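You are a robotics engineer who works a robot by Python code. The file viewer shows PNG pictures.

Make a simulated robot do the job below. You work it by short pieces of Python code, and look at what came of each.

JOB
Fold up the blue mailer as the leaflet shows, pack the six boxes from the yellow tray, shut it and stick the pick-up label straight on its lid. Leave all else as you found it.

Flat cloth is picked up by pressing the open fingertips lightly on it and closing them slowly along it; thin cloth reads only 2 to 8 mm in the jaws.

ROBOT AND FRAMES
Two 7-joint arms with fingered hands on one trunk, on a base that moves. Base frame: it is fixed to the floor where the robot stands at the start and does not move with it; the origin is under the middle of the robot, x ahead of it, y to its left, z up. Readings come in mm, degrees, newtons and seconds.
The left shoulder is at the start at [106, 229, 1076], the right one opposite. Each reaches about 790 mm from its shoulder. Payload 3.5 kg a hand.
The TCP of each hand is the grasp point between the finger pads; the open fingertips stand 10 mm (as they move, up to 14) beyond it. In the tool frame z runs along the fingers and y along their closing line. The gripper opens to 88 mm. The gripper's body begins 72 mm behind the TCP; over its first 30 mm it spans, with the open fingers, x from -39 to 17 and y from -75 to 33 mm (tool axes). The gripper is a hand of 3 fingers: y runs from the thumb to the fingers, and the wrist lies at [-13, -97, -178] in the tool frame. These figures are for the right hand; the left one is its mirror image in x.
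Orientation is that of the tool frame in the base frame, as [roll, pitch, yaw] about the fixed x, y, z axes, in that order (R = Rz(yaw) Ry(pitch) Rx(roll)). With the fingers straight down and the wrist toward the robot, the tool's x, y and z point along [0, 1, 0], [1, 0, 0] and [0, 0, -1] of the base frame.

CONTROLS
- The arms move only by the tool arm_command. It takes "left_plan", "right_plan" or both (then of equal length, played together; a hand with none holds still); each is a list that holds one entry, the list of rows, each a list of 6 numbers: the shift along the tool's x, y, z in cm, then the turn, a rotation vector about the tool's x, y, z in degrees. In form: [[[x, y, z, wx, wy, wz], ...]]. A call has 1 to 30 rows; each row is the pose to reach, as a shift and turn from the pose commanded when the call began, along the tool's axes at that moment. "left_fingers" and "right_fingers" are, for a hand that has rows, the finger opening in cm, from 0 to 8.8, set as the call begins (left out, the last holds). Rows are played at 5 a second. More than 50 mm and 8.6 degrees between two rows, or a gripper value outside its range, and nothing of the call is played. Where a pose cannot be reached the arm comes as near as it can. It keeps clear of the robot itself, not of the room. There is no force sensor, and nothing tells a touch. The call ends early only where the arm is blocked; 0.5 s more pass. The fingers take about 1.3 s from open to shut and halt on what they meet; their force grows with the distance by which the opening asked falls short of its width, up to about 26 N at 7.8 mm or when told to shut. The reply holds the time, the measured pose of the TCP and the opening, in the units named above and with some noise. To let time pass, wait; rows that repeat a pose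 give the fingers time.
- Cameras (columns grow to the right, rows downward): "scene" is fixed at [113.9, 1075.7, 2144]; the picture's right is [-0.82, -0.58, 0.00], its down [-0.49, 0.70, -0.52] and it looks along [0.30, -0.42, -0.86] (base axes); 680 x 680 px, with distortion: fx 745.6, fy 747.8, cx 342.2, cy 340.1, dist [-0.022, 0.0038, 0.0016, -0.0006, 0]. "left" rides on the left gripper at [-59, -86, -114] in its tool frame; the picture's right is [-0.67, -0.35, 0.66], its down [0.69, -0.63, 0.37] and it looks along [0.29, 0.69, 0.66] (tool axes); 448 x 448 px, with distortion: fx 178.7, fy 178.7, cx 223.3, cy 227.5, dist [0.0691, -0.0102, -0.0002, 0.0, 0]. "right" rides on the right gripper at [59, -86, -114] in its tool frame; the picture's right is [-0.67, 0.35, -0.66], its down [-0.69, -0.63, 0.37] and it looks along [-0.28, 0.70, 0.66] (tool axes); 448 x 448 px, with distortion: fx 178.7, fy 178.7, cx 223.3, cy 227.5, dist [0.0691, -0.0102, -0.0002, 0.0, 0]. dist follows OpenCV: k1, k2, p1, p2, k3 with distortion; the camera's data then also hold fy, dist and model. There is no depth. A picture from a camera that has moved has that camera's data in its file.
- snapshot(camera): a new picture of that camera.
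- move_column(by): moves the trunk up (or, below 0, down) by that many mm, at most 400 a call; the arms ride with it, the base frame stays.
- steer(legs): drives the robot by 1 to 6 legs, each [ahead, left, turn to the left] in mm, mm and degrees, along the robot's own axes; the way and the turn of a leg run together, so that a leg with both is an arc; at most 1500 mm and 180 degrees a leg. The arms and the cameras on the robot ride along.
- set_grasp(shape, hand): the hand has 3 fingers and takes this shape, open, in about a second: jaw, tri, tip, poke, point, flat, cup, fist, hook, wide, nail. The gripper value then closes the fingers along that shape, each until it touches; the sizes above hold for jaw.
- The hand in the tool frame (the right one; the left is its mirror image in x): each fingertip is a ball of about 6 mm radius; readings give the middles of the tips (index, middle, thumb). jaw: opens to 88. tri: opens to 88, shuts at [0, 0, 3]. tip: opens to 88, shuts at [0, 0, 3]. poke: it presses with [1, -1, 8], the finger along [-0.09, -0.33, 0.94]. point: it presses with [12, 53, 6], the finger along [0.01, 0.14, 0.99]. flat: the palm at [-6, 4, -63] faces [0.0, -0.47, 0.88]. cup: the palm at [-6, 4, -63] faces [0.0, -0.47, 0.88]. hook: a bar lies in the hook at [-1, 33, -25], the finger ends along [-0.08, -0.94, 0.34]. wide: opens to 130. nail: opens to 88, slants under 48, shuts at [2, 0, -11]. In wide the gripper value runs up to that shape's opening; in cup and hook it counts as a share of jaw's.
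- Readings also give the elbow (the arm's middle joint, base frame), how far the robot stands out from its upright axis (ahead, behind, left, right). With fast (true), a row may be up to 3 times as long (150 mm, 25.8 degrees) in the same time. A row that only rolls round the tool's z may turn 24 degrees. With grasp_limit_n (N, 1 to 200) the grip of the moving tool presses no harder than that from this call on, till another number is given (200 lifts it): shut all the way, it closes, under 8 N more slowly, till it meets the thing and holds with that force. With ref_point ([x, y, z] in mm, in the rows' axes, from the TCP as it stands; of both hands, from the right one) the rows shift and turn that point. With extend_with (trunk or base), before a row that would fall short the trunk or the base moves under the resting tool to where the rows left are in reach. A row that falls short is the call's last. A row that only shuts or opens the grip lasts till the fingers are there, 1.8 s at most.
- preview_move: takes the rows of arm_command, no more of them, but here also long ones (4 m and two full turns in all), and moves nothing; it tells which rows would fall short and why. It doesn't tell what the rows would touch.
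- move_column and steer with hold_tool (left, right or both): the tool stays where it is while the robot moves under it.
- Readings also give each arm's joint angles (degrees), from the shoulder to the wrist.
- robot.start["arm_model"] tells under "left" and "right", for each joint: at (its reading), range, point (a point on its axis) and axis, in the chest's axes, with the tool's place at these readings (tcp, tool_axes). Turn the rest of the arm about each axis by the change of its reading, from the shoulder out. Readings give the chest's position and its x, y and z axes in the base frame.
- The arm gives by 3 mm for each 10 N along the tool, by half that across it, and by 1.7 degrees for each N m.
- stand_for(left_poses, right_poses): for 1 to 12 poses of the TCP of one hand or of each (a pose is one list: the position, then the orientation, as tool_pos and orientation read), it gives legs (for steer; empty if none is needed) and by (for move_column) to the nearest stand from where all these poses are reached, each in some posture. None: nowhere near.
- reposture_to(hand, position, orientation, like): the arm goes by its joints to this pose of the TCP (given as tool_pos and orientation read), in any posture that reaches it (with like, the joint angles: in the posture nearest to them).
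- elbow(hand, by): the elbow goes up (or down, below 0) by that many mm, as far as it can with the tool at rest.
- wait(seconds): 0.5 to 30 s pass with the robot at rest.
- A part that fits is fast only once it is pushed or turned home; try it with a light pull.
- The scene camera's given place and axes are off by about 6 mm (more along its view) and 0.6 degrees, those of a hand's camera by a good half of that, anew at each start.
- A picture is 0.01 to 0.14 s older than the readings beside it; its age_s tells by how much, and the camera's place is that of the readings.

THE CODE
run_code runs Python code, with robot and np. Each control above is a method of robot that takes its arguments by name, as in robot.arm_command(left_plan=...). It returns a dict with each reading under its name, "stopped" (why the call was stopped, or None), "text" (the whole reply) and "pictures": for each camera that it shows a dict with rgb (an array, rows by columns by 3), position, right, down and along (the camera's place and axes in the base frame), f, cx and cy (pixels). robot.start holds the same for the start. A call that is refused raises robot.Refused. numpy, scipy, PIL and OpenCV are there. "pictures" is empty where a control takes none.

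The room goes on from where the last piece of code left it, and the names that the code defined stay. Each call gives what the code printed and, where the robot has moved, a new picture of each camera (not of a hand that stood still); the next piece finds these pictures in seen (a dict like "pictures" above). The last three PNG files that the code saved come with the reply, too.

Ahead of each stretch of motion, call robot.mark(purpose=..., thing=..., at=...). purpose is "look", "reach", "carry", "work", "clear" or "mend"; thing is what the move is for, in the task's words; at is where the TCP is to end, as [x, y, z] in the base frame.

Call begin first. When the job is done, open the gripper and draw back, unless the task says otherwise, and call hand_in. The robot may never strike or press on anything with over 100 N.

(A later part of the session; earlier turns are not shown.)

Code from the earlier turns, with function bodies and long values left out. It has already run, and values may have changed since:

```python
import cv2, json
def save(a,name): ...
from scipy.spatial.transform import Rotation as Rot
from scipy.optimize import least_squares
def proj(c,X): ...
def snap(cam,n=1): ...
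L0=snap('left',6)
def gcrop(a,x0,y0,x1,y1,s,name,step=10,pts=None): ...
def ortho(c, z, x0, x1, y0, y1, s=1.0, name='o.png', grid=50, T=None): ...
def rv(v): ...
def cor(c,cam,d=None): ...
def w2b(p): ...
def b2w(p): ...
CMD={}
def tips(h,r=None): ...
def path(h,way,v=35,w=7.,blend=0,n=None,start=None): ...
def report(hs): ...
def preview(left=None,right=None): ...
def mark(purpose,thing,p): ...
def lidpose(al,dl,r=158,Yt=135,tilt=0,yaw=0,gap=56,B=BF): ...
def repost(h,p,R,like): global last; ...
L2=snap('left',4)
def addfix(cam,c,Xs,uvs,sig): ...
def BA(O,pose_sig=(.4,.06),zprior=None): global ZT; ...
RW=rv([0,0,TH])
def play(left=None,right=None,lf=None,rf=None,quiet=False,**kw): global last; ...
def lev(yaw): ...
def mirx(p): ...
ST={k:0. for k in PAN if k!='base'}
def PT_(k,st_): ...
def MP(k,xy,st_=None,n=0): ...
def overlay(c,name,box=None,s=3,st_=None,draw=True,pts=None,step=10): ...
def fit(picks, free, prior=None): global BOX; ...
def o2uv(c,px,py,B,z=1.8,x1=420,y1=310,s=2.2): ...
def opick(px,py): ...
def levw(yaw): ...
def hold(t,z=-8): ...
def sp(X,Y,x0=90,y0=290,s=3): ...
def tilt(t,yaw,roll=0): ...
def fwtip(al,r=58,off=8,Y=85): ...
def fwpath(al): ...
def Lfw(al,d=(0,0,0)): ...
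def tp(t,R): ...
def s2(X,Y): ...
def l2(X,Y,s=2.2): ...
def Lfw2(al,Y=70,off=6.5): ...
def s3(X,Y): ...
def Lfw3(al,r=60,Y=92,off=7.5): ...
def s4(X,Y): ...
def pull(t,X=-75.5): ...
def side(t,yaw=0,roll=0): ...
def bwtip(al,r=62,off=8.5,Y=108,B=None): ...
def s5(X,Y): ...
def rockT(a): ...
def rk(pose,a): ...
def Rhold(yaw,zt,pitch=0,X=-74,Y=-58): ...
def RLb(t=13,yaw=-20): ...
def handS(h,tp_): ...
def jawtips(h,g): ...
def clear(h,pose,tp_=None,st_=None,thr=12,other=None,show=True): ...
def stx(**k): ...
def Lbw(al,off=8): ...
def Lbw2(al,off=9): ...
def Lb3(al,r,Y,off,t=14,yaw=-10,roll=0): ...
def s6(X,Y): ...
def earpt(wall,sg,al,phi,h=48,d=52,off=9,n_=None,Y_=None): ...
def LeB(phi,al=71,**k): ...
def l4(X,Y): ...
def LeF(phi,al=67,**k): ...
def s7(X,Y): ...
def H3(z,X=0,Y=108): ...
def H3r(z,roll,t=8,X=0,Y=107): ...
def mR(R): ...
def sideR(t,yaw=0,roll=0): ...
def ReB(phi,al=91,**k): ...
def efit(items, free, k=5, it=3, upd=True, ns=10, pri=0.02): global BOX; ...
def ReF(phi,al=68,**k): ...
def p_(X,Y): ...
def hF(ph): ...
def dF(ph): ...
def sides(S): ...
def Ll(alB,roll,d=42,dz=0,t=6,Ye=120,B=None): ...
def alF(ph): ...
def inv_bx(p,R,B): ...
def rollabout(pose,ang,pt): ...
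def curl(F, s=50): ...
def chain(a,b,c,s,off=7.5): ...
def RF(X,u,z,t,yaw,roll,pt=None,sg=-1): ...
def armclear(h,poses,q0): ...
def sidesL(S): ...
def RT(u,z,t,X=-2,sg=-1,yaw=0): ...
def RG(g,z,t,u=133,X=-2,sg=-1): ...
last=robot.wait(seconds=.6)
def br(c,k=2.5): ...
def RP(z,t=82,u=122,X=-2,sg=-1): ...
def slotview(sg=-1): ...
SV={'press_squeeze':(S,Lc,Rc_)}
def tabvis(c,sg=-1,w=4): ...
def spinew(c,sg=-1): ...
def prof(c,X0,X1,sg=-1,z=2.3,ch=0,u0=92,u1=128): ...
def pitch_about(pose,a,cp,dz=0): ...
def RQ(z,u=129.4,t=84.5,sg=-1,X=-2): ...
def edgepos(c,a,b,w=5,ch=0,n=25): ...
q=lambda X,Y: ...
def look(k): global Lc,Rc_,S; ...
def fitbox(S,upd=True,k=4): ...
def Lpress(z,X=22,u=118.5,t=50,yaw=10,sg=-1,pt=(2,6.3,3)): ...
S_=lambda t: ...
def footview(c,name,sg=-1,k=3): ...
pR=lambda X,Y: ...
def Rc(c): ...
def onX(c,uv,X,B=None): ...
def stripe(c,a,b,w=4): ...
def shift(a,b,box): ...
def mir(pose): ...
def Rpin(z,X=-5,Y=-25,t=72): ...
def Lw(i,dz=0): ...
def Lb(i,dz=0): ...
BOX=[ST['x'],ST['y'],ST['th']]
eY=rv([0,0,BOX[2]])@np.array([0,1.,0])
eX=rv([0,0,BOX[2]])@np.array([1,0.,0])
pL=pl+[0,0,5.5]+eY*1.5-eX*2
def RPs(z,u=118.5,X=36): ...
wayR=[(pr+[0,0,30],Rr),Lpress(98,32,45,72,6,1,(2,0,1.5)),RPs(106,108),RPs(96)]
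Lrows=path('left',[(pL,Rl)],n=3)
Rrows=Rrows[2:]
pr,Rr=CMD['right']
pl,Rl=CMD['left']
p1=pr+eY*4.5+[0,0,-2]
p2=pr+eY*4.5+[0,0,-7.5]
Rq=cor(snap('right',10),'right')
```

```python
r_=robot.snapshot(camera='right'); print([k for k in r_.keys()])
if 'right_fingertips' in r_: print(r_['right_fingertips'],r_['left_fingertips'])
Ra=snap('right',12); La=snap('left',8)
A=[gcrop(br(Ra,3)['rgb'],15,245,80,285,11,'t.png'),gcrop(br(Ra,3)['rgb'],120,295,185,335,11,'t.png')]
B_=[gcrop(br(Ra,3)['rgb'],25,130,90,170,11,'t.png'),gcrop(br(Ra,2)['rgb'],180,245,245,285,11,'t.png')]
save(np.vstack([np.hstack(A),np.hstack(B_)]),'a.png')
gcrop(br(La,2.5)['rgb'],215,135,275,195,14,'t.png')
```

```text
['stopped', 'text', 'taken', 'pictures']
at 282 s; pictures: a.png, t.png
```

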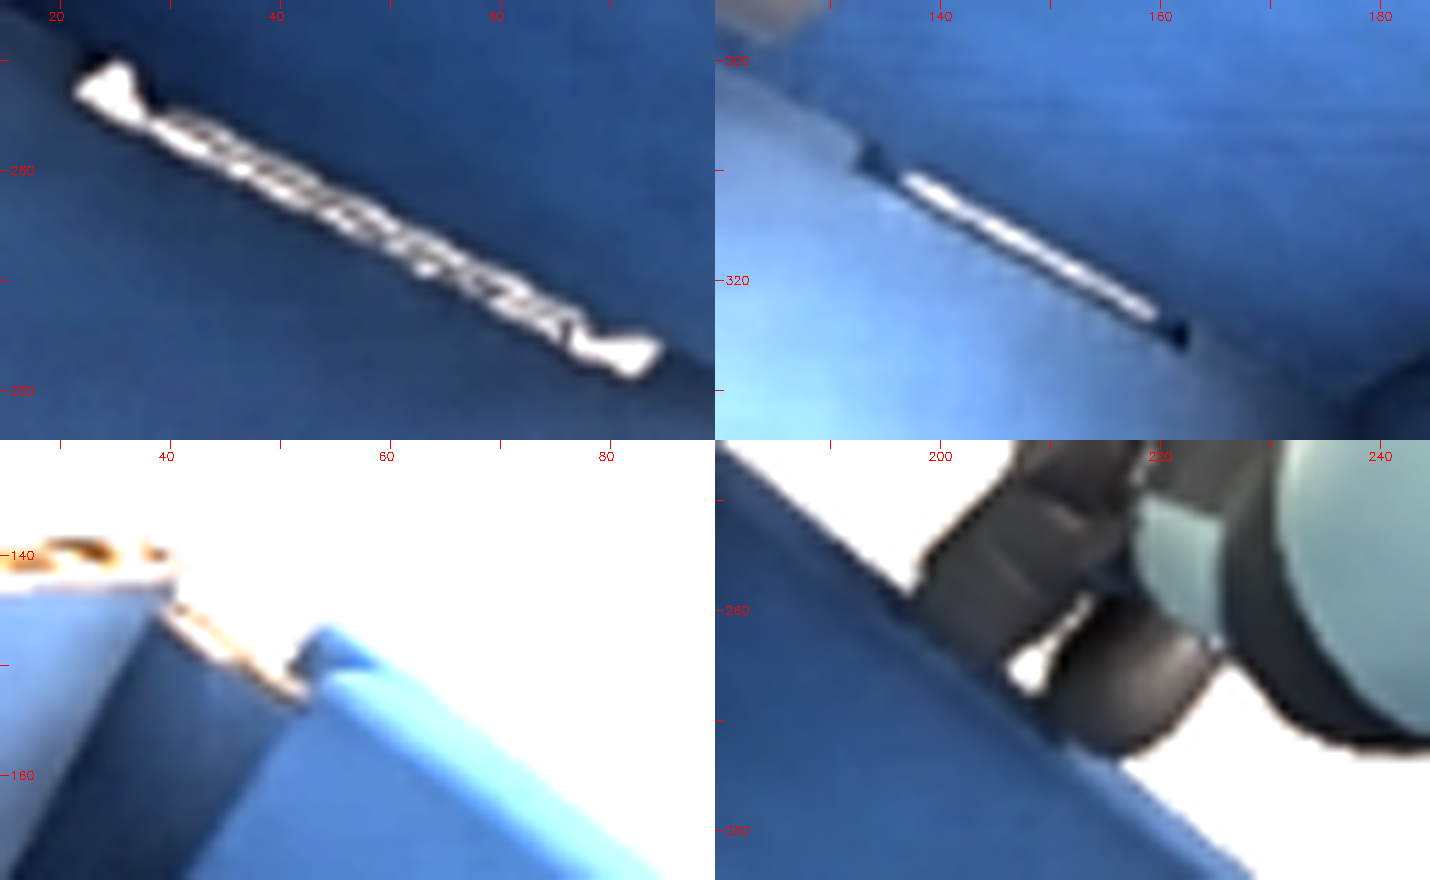

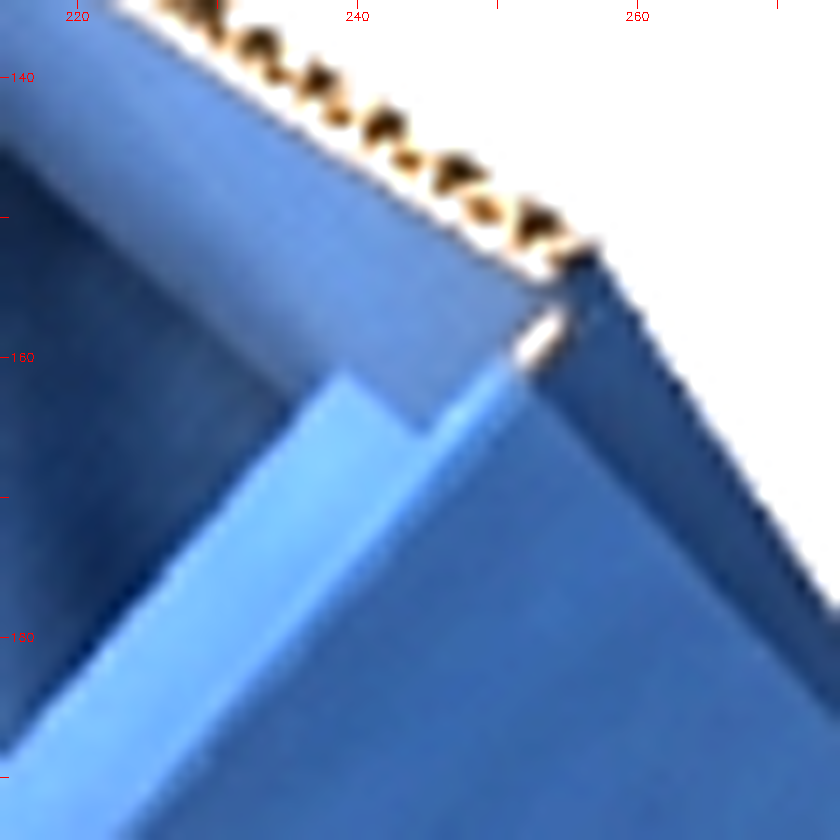

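```python
pr,Rr=CMD['right']; pl,Rl=CMD['left']
p2=pr+eY*1.0+[0,0,-10.5]
mark('work','left side wall of the mailer',p2)
play(left=[(pl,Rl)],lf=12)
play(right=[(pr+eY*1+[0,0,-z],Rr) for z in(2,5,8,10.5)]); report(['left'])
Rb=snap('right',12); Lb_=snap('left',8)
def lview(Ra,name):
    A=[gcrop(br(Ra,3)['rgb'],15,245,80,285,11,'t.png'),gcrop(br(Ra,3)['rgb'],120,295,185,335,11,'t.png')]
    B_=[gcrop(br(Ra,3)['rgb'],25,130,90,170,11,'t.png'),gcrop(br(Ra,2)['rgb'],180,245,245,285,11,'t.png')]
    save(np.vstack([np.hstack(A),np.hstack(B_)]),name)
lview(Rb,'a.png')
save(np.hstack([gcrop(br(c,2.5)['rgb'],225,140,275,190,12,'t.png') for c in(La,Lb_)]),'t.png')
print([inv_bx(t,np.eye(3),BOX)[0].round(1) for t in tips('left')]);print([inv_bx(t,np.eye(3),BOX)[0].round(1) for t in tips('right')])
```

```text
t 282.3 rows 1
left W[ -3.3 116.   25.4] gap 14.1 q[ 123   64 -125  111  -35   26  107] dev [0.6 0.  0.4] rot [-0.   0.2 -0. ]
    tipsW [[-3.6, 105.4, 23.7], [7.2, 106.3, 24.2], [-3.4, 126.2, 23.6]] tool [[-1.2, 10.5, 2.0], [9.6, 10.6, 1.5], [0.9, -10.2, 1.4]]
t 283.9 rows 4
right W[ 48.5 122.3  87. ] gap 0.0 q[ 66  15 -26  84 103 -79 -17] dev [ 2.4 -0.7  7.6] rot [ 0.2 -0.3  0.1]
    tipsW [[43.7, 120.2, 84.4], [57.9, 116.3, 83.9], [49.6, 129.0, 94.1]] tool [[4.8, -3.0, 1.3], [-9.3, -6.8, -0.1], [-1.2, 9.3, -3.1]]
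left W[ -4.1 116.9  24.8] gap 11.7 q[ 123   64 -125  111  -35   26  107] dev [-0.1  0.9 -0.2] rot [-0.1  0.2 -0.1]
    tipsW [[-7.9, 104.3, 22.0], [7.1, 104.6, 22.1], [-4.8, 127.2, 23.2]] tool [[-4.9, 12.1, 3.2], [10.0, 13.1, 3.1], [0.2, -10.4, 1.2]]
[array([-21.8, 110.9,  22. ]), array([ -6.9, 109.6,  22.1]), array([-16.2, 133.3,  23.2])]
[array([ 31.3, 121. ,  84.4]), array([ 44.9, 115.5,  83.9]), array([ 38.1, 129.1,  94.1])]
at 292 s; pictures: scene, right, a.png, t.png
```

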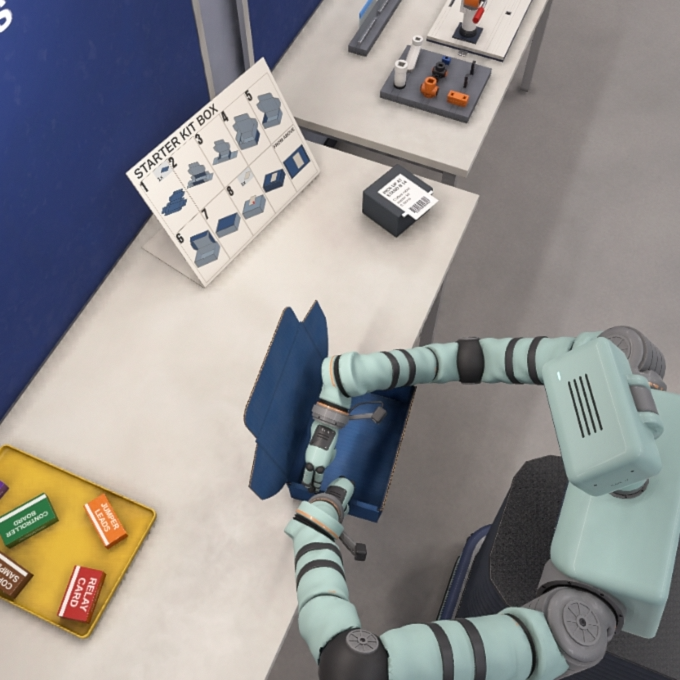

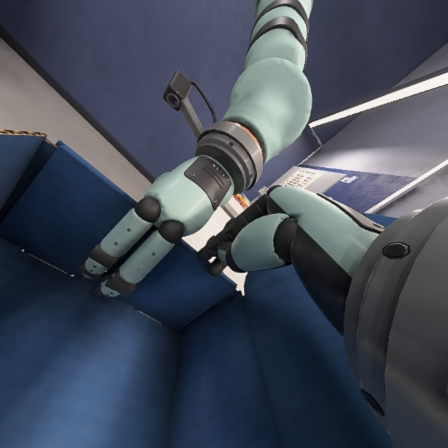

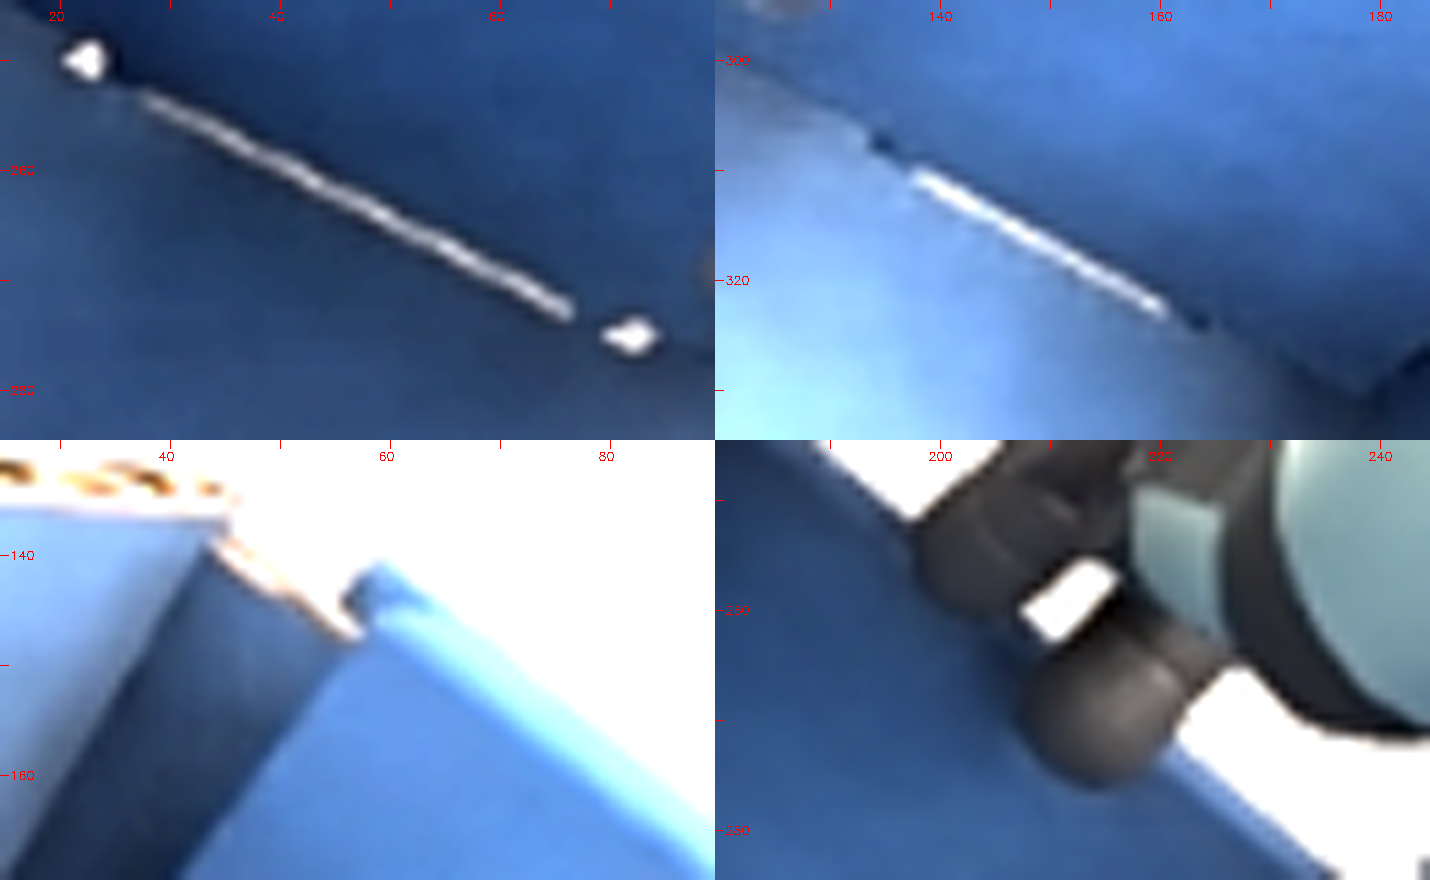

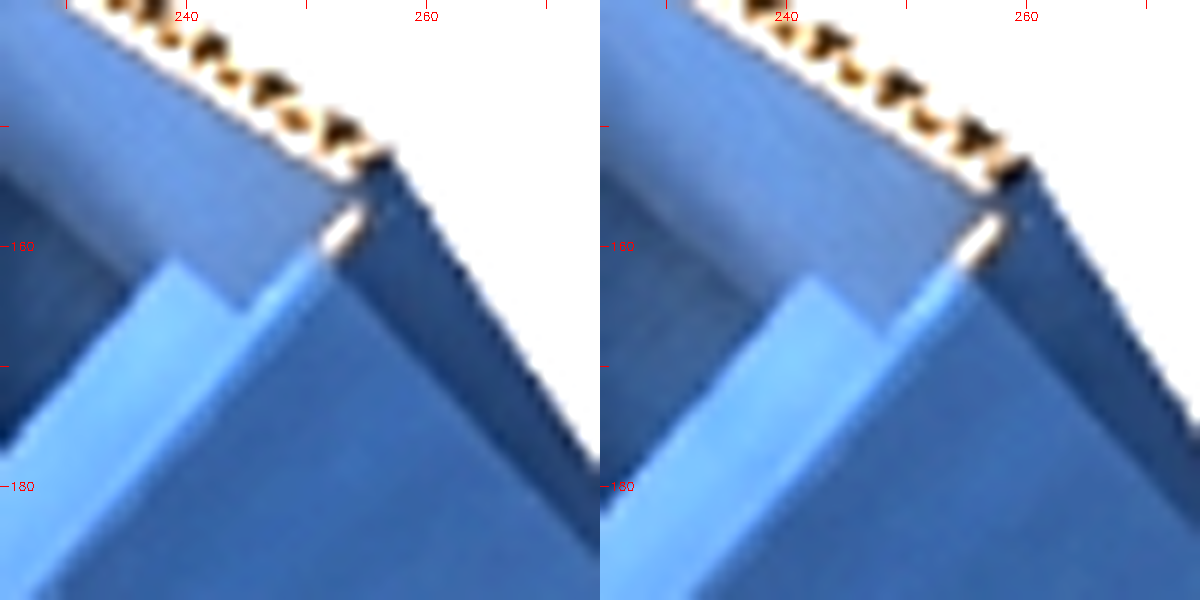

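```python
pr,Rr=CMD['right']; pl,Rl=CMD['left']
p2=pr+eY*3.0+[0,0,13]
mark('work','left side wall of the mailer',p2)
play(right=[(pr+[0,0,6],Rr),(pr+[0,0,12.5],Rr),(p2,Rr)]); report(['left'])
Rc1=snap('right',12); Lc_1=snap('left',8)
lview(Rc1,'a.png')
save(np.hstack([gcrop(br(c,2.5)['rgb'],225,140,275,190,12,'t.png') for c in(Lb_,Lc_1)]),'t.png')
print([inv_bx(t,np.eye(3),BOX)[0].round(1) for t in tips('left')]);print([inv_bx(t,np.eye(3),BOX)[0].round(1) for t in tips('right')])
```

```text
t 294.1 rows 3
right W[ 46.7 125.4  91.8] gap 0.0 q[ 67  15 -27  85 102 -79 -15] dev [ 0.9 -0.6 -0.6] rot [-0.2 -0.2  0.2]
    tipsW [[42.3, 125.6, 89.1], [55.8, 120.3, 89.8], [48.7, 133.2, 99.6]] tool [[4.4, -1.0, 2.5], [-9.1, -5.5, -0.7], [-2.1, 10.5, -3.3]]
left W[ -2.4 116.   26.1] gap 12.4 q[ 123   64 -125  111  -35   26  107] dev [1.6 0.  1.1] rot [-0.1  0.3 -0. ]
    tipsW [[-6.2, 103.4, 23.3], [8.5, 104.4, 22.6], [-3.7, 128.5, 23.9]] tool [[-4.9, 12.1, 3.2], [9.8, 12.4, 3.9], [-0.1, -12.6, 1.7]]
[array([-20.2, 109.8,  23.3]), array([ -5.5, 109.2,  22.6]), array([-14.9, 134.5,  23.9])]
[array([ 30.4, 126.5,  89.1]), array([ 43.3, 119.7,  89.8]), array([ 37.6, 133.3,  99.6])]
at 299 s; pictures: scene, right, a.png, t.png
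```

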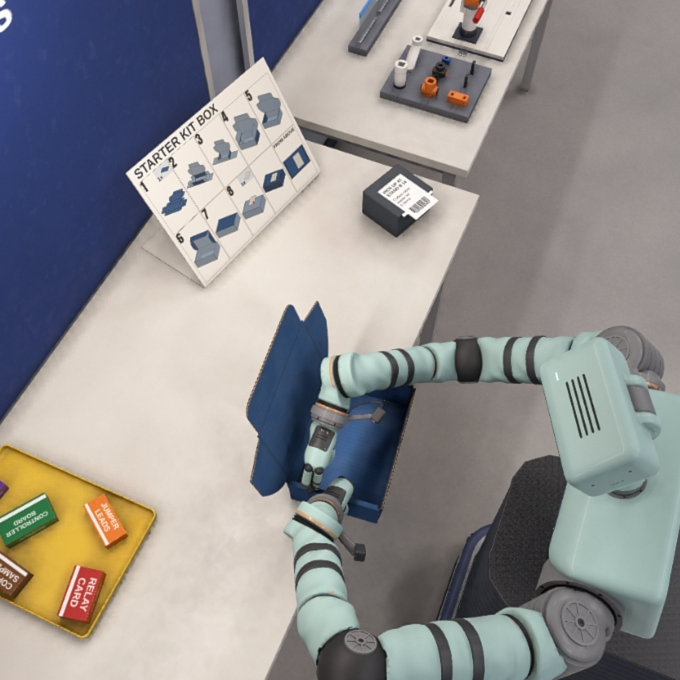

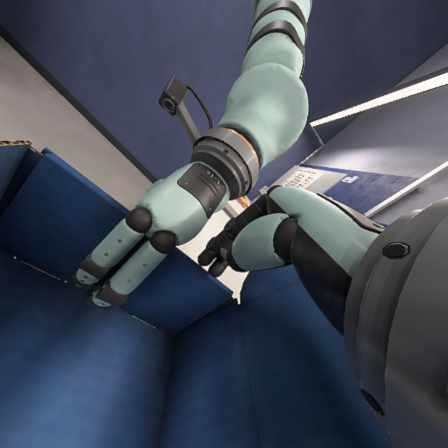

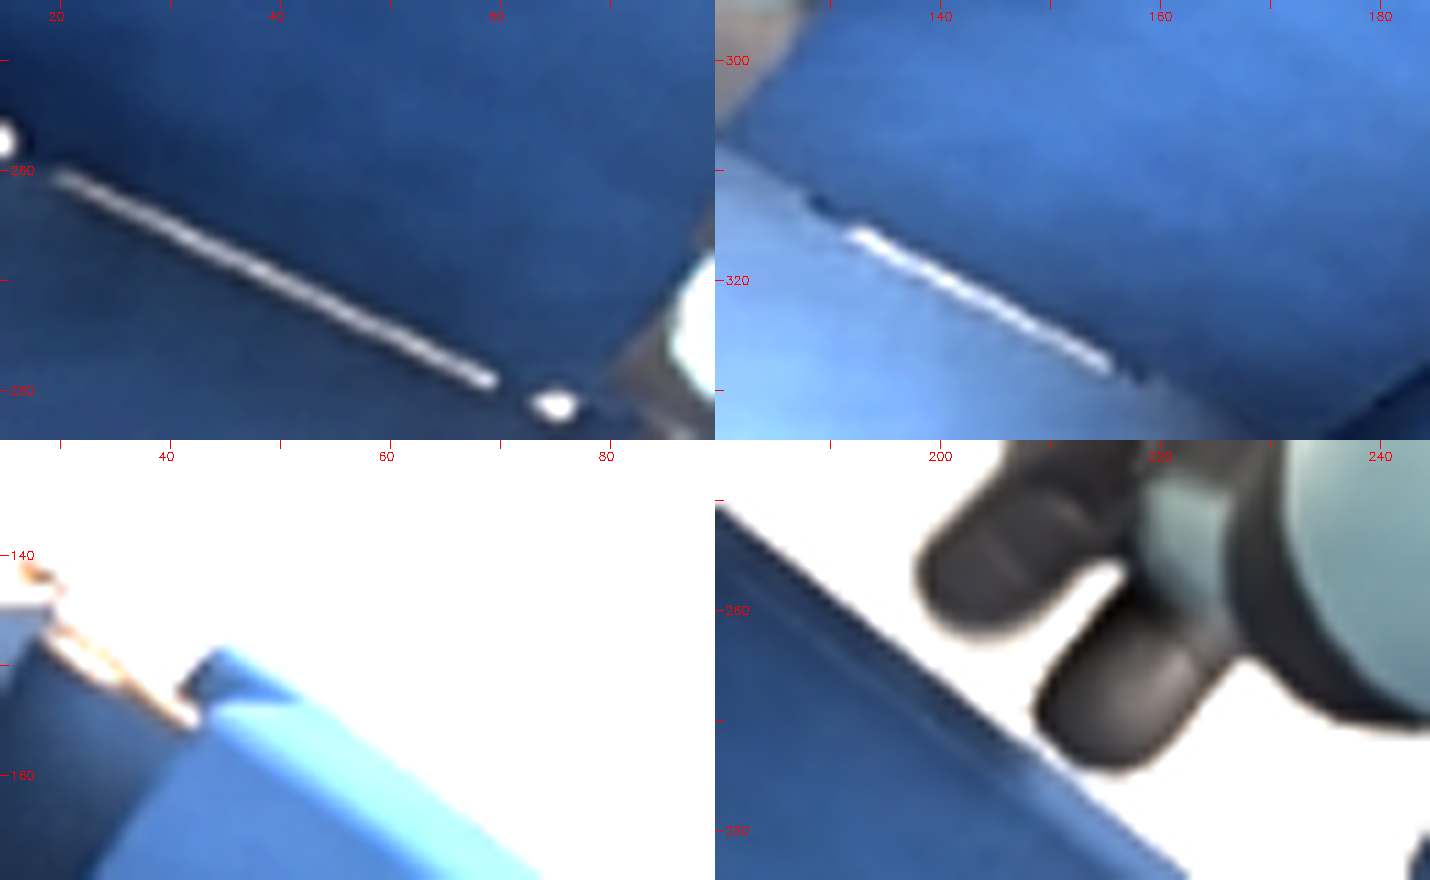

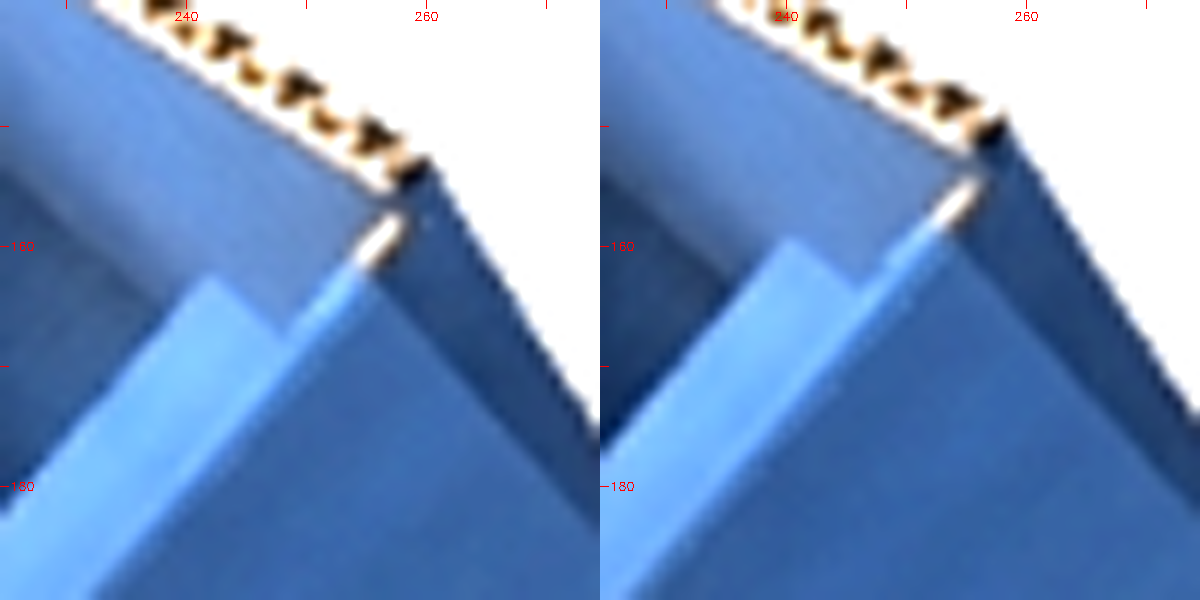

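```python
S=cor(snap('scene',20),'scene')
gcrop(S['rgb'],0,435,170,645,5.5,'a.png')
TW=np.eye(4); TW[:3,:3]=RW; TW[:3,3]=w2b([0,0,0])
ortho(S,32,280,700,220,560,s=2.6,name='o.png',grid=50,T=TW)
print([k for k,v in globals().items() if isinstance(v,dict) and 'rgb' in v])
print(robot.start['pictures'].keys())
```

```text
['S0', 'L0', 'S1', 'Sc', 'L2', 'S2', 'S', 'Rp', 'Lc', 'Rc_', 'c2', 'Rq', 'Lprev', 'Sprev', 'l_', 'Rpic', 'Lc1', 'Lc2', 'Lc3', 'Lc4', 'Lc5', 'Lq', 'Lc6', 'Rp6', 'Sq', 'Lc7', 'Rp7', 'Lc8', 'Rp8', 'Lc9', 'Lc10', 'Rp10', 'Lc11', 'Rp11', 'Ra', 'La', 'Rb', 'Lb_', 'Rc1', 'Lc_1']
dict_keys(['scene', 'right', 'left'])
at 299 s; pictures: a.png, o.png
```

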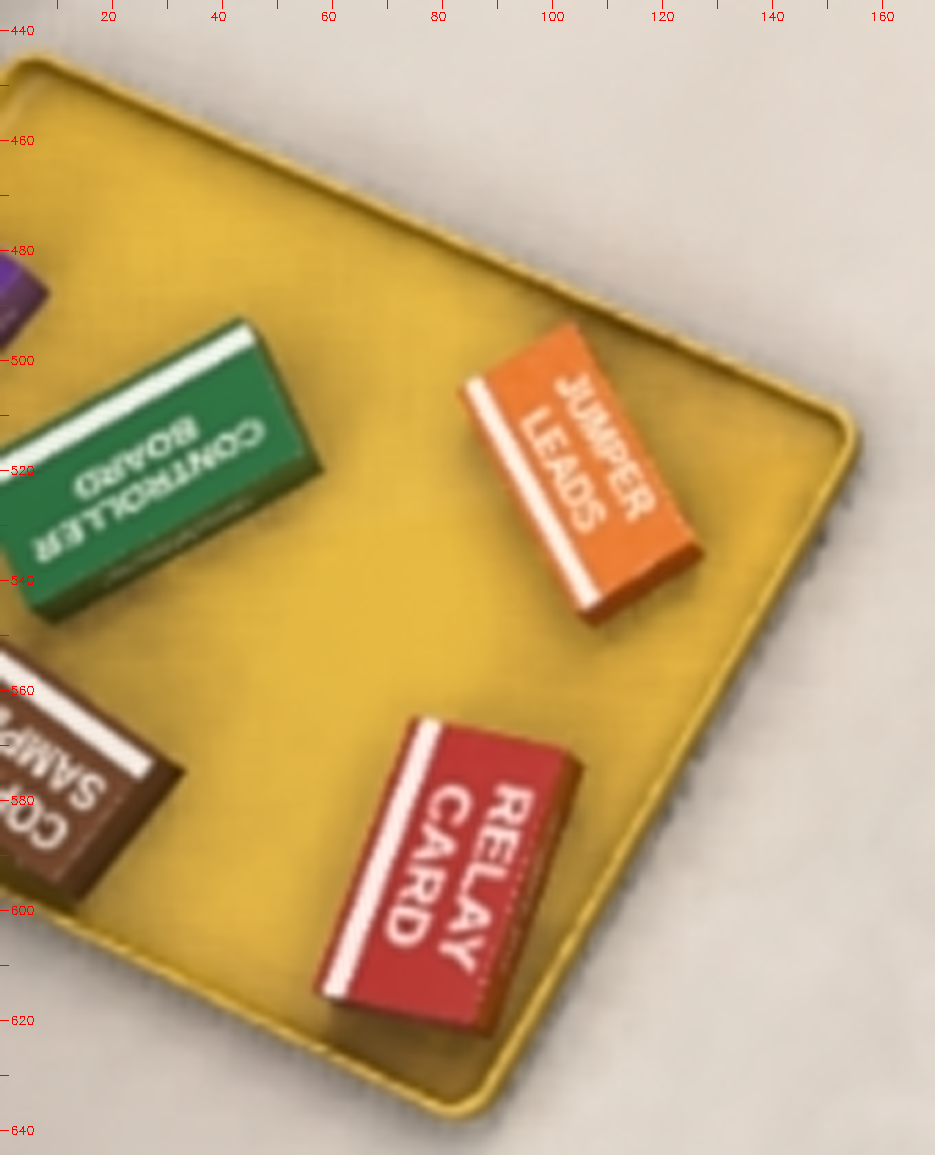

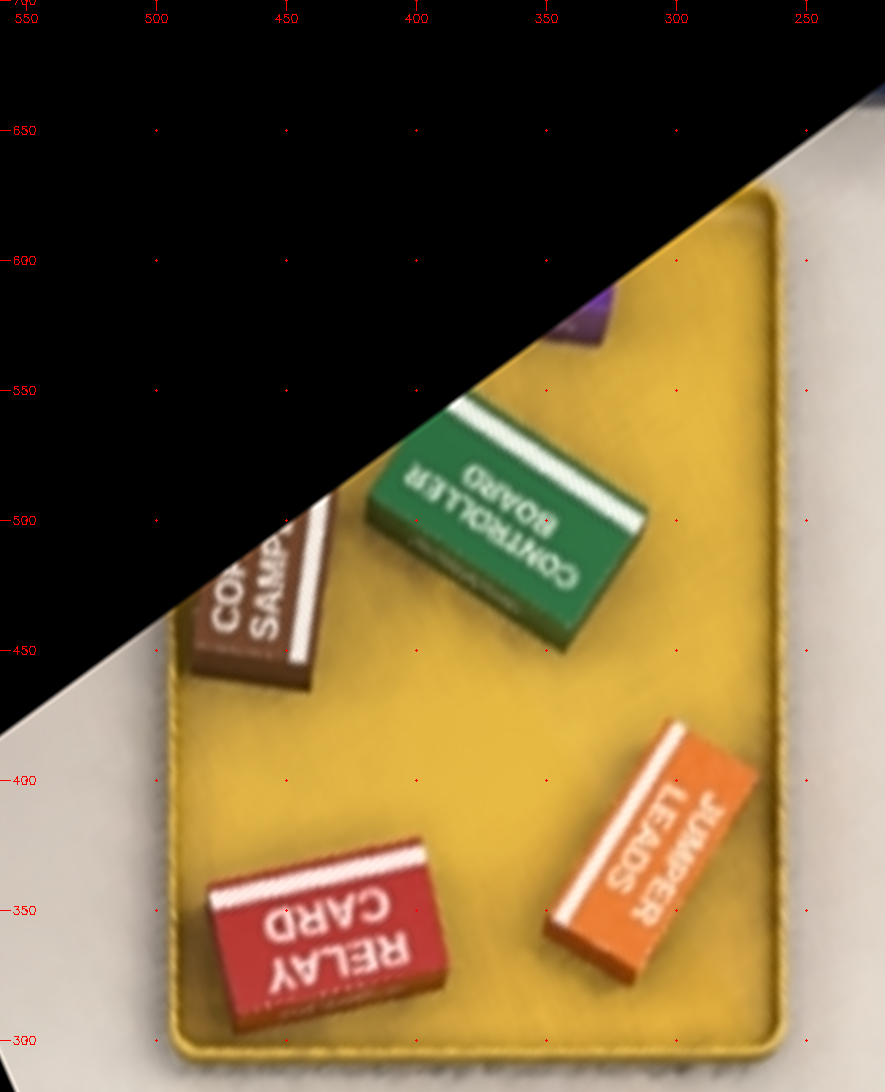

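```python
for k in ['L0','L2','Lprev','l_','c2','Sc','S0','S1']:
    c=globals()[k]; print(k,c['rgb'].shape,b2w(c['position']).round(),proj(c,w2b([470,380,20])).round())
for k in ['left','right']:
    c=robot.start['pictures'][k]; print(k,b2w(c['position']).round(),proj(c,w2b([470,380,20])).round())
for k,v in SV.items(): print(k,type(v),len(v))
```

```text
L0 (448, 448, 3) [-271.  -43.  399.] [[149. 253.]]
L2 (448, 448, 3) [165. 318. 263.] [[183.  62.]]
Lprev (448, 448, 3) [-53. 220. 145.] [[-56.  51.]]
l_ (448, 448, 3) [-53. 220. 147.] [[-57.  52.]]
c2 (448, 448, 3) [-68. 211. 126.] [[-51. 126.]]
Sc (680, 680, 3) [-171.  512. 1340.] [[ 39. 536.]]
S0 (680, 680, 3) [-175.  524. 1344.] [[ 45. 538.]]
S1 (680, 680, 3) [-175.  524. 1344.] [[ 45. 538.]]
left [-271.  -43.  399.] [[149. 253.]]
right [-201. -832.  334.] [[294842. 326648.]]
press_squeeze <class 'tuple'> 3
z2 <class 'tuple'> 3
z-4 <class 'tuple'> 3
rel3 <class 'tuple'> 3
pre4 <class 'tuple'> 3
pre5 <class 'tuple'> 3
sl5 <class 'tuple'> 3
rel6 <class 'tuple'> 3
e2a <class 'tuple'> 3
e2b <class 'tuple'> 3
e3a <class 'tuple'> 3
e3b <class 'tuple'> 3
e3c <class 'tuple'> 3
e3d <class 'tuple'> 3
at 299 s; pictures: none, as the robot has not moved
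```

```python
L2c=cor(L2,'left')
gcrop(L2['rgb'],90,0,290,150,6,'a.png')
ortho(L2c,32,280,700,220,560,s=2.6,name='o.png',grid=50,T=TW)
```

```text
at 299 s; pictures: a.png, o.png
```

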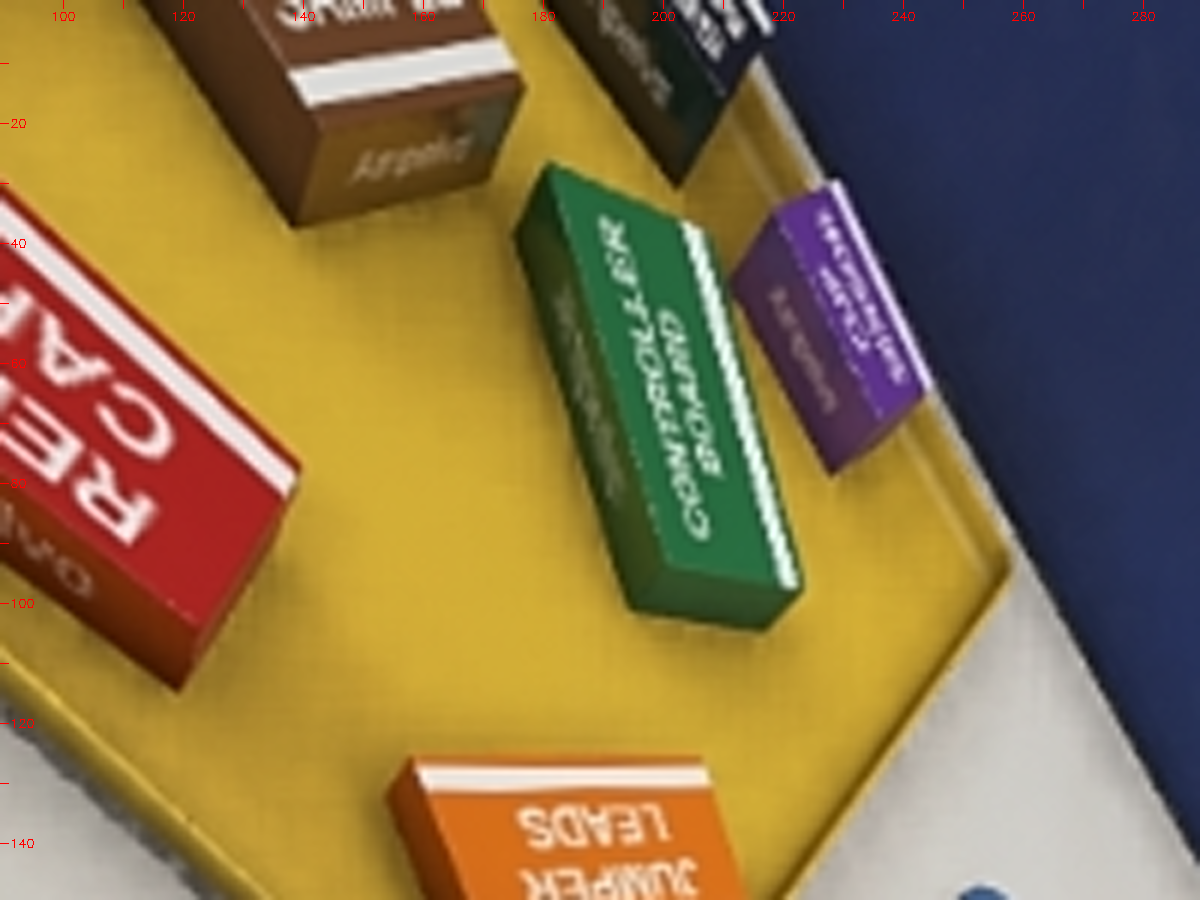

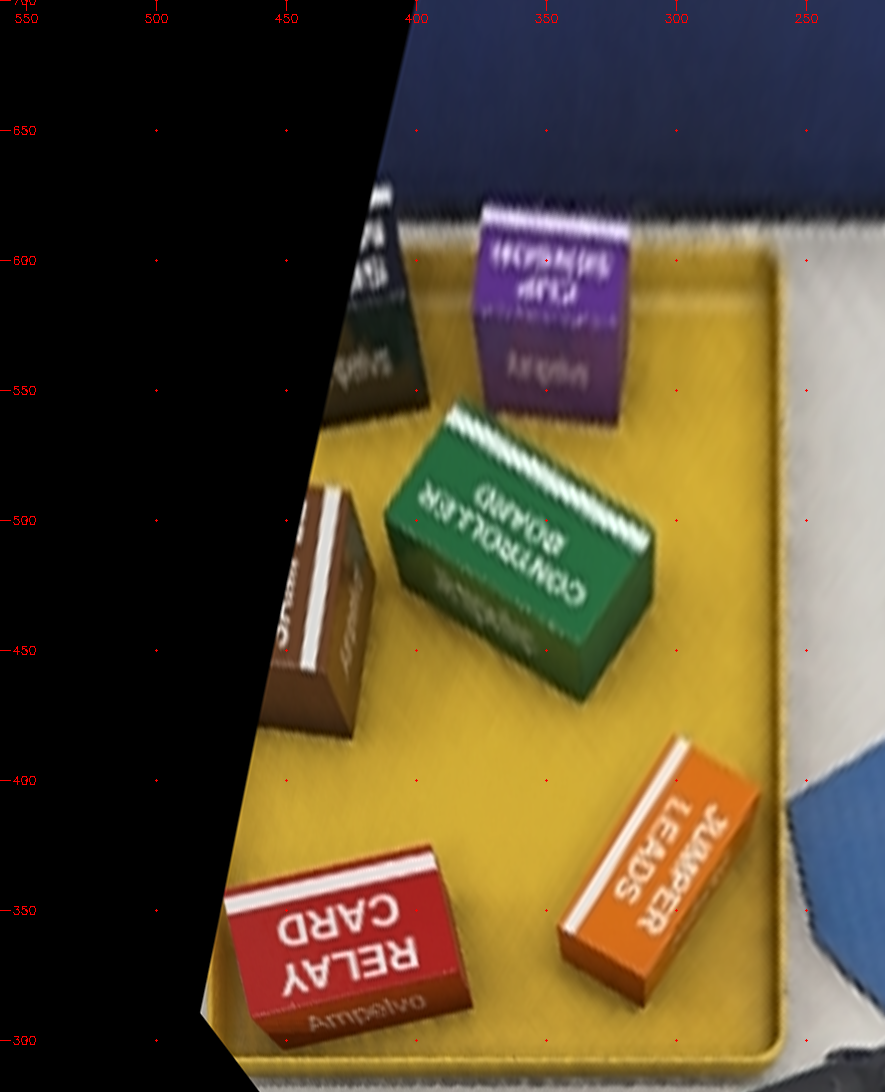

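```python
def cs(x,y): return (x/5.5-.5,y/5.5+435-.5)
def cl(x,y): return (x/6+90-.5,y/6-.5)
# item: [cx,cy,yaw(long axis),L,W,H]
IT={'orange':[374,309,-32,92,39,24],'red':[344,435,101,83,50,26],'green':[504,364,56,90,55,28],'brown':[475,458,-7,72,48,34],'purple':[590,350,84,57,40,36],'black':[590,435,100,62,42,42]}
ZT=3.0
def corner(v,sx,sy,top,z0=None): 
    return np.r_[v[:2],(ZT if z0 is None else z0)]+rv([0,0,v[2]])@np.array([sx*v[3]/2,sy*v[4]/2,v[5]*top])
PK={'orange':[('S',1,-1,1,cs(571,322)),('S',1,1,1,cs(457,391)),('S',-1,1,1,cs(586,613)),('S',-1,-1,1,cs(700,540)),('S',-1,1,0,cs(592,627)),('S',-1,-1,0,cs(704,553)),('L',-1,1,1,cl(412,757)),('L',1,1,1,cl(705,758)),('L',-1,1,0,cl(386,797))],
'red':[('S',-1,-1,1,cs(412,717)),('S',-1,1,1,cs(571,750)),('S',1,1,1,cs(478,1024)),('S',1,-1,1,cs(314,992)),('S',-1,1,0,cs(584,766)),('S',1,1,0,cs(491,1038)),('L',-1,-1,1,cl(302,467)),('L',-1,1,1,cl(203,628)),('L',-1,1,0,cl(178,692))],
'green':[('S',-1,-1,1,cs(244,318)),('S',-1,1,1,cs(311,453)),('S',1,1,1,cs(34,607)),('S',-1,1,0,cs(324,470)),('S',1,1,0,cs(52,625)),('L',1,1,1,cl(550,161)),('L',1,-1,1,cl(700,222)),('L',-1,-1,1,cl(803,590)),('L',-1,1,1,cl(668,566)),('L',1,1,0,cl(513,237)),('L',-1,1,0,cl(630,608)),('L',-1,-1,0,cl(765,632))],
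'brown':[('S',-1,-1,0,cs(186,771)),('S',-1,1,0,cs(75,905)),('L',-1,-1,1,cl(320,123)),('L',1,-1,1,cl(526,87)),('L',-1,-1,0,cl(294,229)),('L',1,-1,0,cl(487,186))],
'purple':[('S',-1,1,0,cs(50,292)),('L',1,1,1,cl(776,207)),('L',-1,1,1,cl(885,424)),('L',1,-1,1,cl(838,180)),('L',-1,-1,1,cl(934,391)),('L',1,1,0,cl(733,276)),('L',-1,1,0,cl(833,476))],
'black':[('L',-1,1,1,cl(720,95)),('L',-1,-1,1,cl(772,32)),('L',-1,1,0,cl(679,188))]}
names=list(IT); x0=np.r_[np.concatenate([IT[k] for k in names]),0,0,0,0,0,0,3.]
def res(x):
    Lx=cor(L2c,'left',x[-7:-1]); r=[]
    for i,k in enumerate(names):
        v=x[6*i:6*i+6]
        for cam,sx,sy,t,uv in PK[k]: r+=list(proj(S if cam=='S' else Lx,w2b(corner(v,sx,sy,t,x[-1])))[0]-uv)
    return np.r_[r,0.01*(x[:36]-x0[:36]),x[-7:-4]/4,x[-4:-1]/.6,(x[-1]-3)/2]
s=least_squares(res,x0,loss='soft_l1'); 
for i,k in enumerate(names): IT[k]=list(s.x[6*i:6*i+6]); print(k,s.x[6*i:6*i+6].round(1))
print(s.x[-7:].round(2),np.abs(s.fun[:-43]).max().round(1),np.std(s.fun[:-43]).round(2))
L2x=cor(L2c,'left',s.x[-7:-1])
def drawit(c,name,box,s_,its=None,z0=None):
    x0,y0,x1,y1=box; im=gcrop(c['rgb'],x0,y0,x1,y1,s_,name)
    for k,v in (IT if its is None else its).items():
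        zz=v[6] if len(v)>6 else z0
        E=[((-1,-1,t),(1,-1,t)) for t in(0,1)]+[((-1,1,t),(1,1,t)) for t in(0,1)]+[((s,-1,t),(s,1,t)) for s in(-1,1) for t in(0,1)]+[((a,b,0),(a,b,1)) for a in(-1,1) for b in(-1,1)]
        for a,b in E:
            Q=w2b(np.linspace(corner(v,*a,zz),corner(v,*b,zz),6)); q=(Q-c['position'])@Rc(c).T; ok=(q[:,2]>10)&(np.hypot(q[:,0],q[:,1])<1.9*q[:,2])
            if ok.sum()<2: continue
            uv=(proj(c,Q[ok])-[x0,y0]+.5)*s_; cv2.polylines(im,[np.round(uv*8).astype(np.int32)],False,(0,255,255),1,cv2.LINE_AA,3)
    save(im,name); return im
drawit(L2x,'a.png',(40,0,290,200),4.6); drawit(S,'b.png',(0,435,170,645),5); drawit(cor(L0,'left'),'c.png',(110,210,200,300),11)
```

```text
orange [380.  306.7 -31.1  90.4  41.4  17.3]
red [346.5 433.3 102.8  84.2  51.4  21.8]
green [510.1 363.8  56.8  94.6  52.8  20.5]
brown [485.3 458.3  -9.   69.5  49.3  25.2]
purple [606.8 350.2  82.1  58.7  37.9  23.6]
black [606.3 439.5  97.8  60.9  40.4  26.6]
[-0.3   0.74  0.05  0.17 -0.18  0.02  3.04] 1.2 0.39
at 299 s; pictures: a.png, b.png, c.png
```

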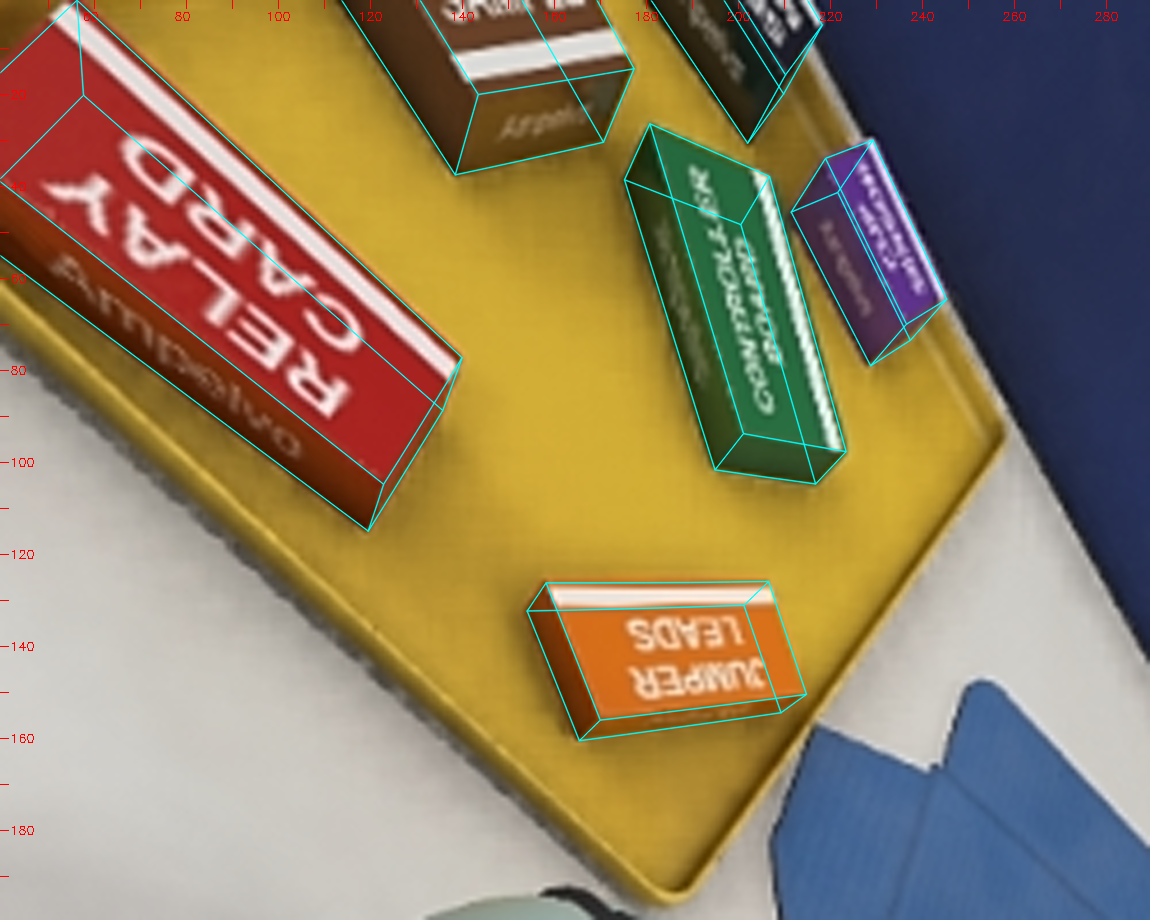

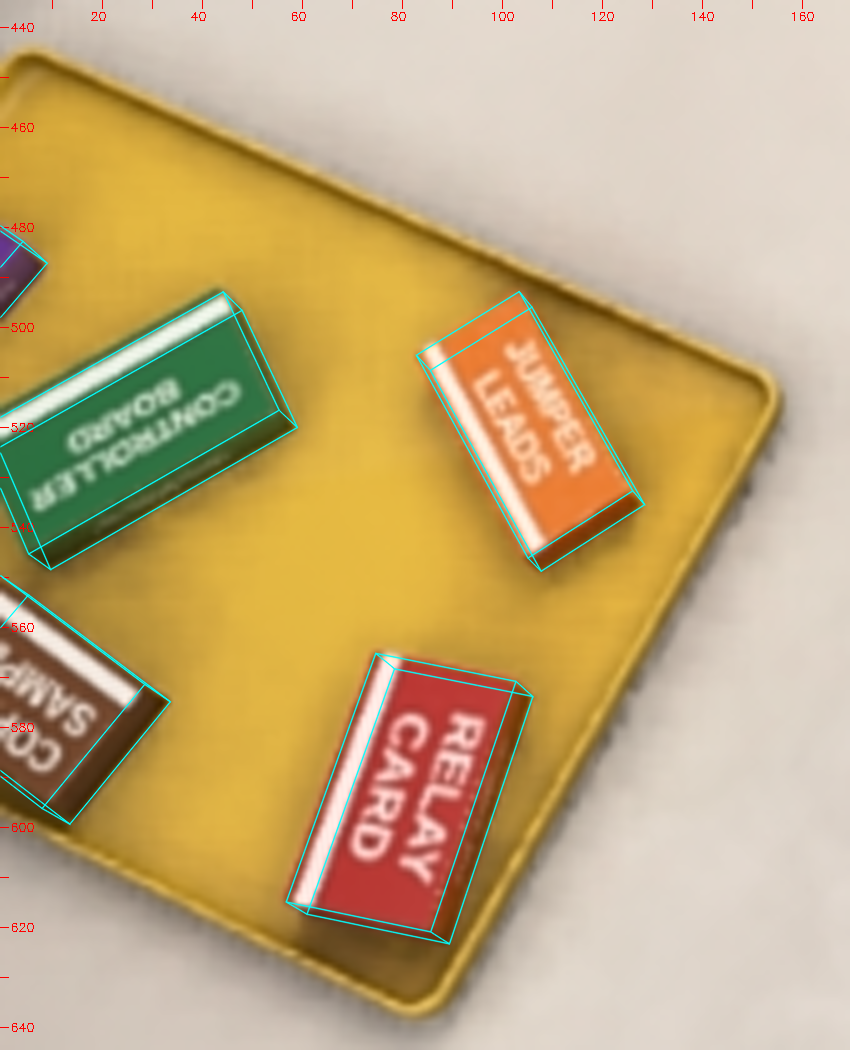

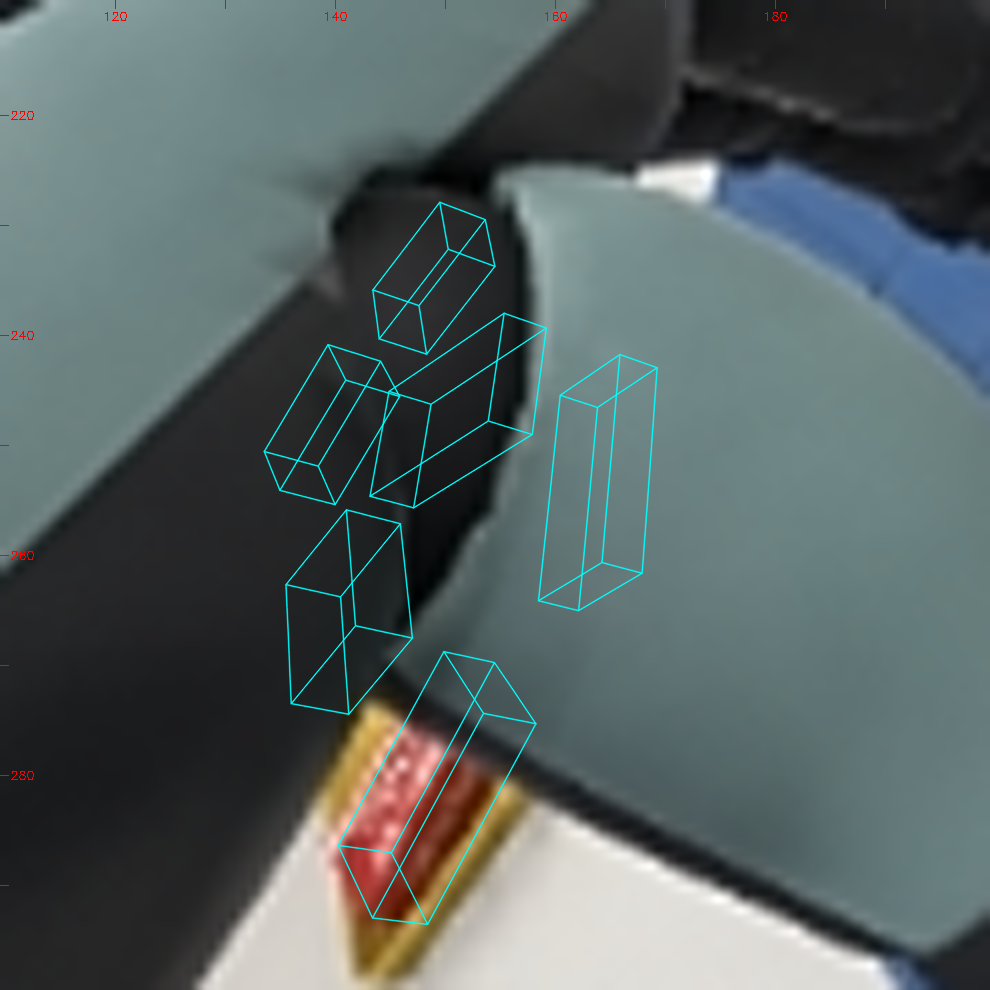

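```python
am=robot.start['arm_model']['left']; print(am)
def P6(p,R): return [float(x) for x in np.r_[w2b(p),Rot.from_matrix(RW@R).as_euler('xyz',degrees=True)].round(1)]
G_={'red':([346,433,16],tilt(88,13)),'green':([510,364,16],tilt(88,-33)),'brown':([485,458,18],tilt(88,-9)),'purple':([607,350,18],tilt(88,-98)),'black':([606,440,18],tilt(88,-82)),'orange':([380,307,14],tilt(88,-121)),'place':([200,0,16],tilt(88,0))}
for ks in (['red','green','brown','place'],['purple','black'],['purple','black','place'],list(G_)):
    print(ks,robot.stand_for(left_poses=[P6(*G_[k]) for k in ks])['text'])
```

```text
{'at': [151.13, 48.63, 77.39, 107.47, 26.62, 128.98, 5.94], 'range': [[-66.0, 170.0], [-23.0, 147.0], [-147.0, 147.0], [2.0, 144.0], [-164.0, 164.0], [-164.0, 164.0], [-172.0, 172.0]], 'point': [[36.8, 173.0, 0.6], [46.3, 229.4, 36.3], [83.3, 254.4, 114.8], [157.0, 338.8, 295.7], [115.1, 424.8, 288.1], [10.3, 574.7, 222.5], [53.8, 574.7, 188.9]], 'axis': [[0.0008, -0.9553, -0.2955], [-0.877, -0.1427, 0.4588], [-0.4095, -0.2775, -0.8691], [-0.801, -0.3467, 0.4881], [0.5395, -0.7714, 0.3375], [-0.4509, -0.8613, 0.2344], [-0.7921, 0.0, 0.6103]], 'slides': [False, False, False, False, False, False, False], 'tcp': [150.8, 562.0, 76.7], 'tool_axes': [[0.0, 1.0, -0.0001], [0.9642, 0.0001, 0.2653], [0.2653, -0.0001, -0.9642]]}
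['red', 'green', 'brown', 'place'] legs: [[225.0, 225.0, 0.0], [0.0, 0.0, -15.0]]
by: -100.0
['purple', 'black'] legs: [[375.0, 300.0, 0.0], [0.0, 0.0, -30.0]]
by: 0.0
['purple', 'black', 'place'] legs: None
by: None
['red', 'green', 'brown', 'purple', 'black', 'orange', 'place'] legs: None
by: None
at 299 s; pictures: scene
```

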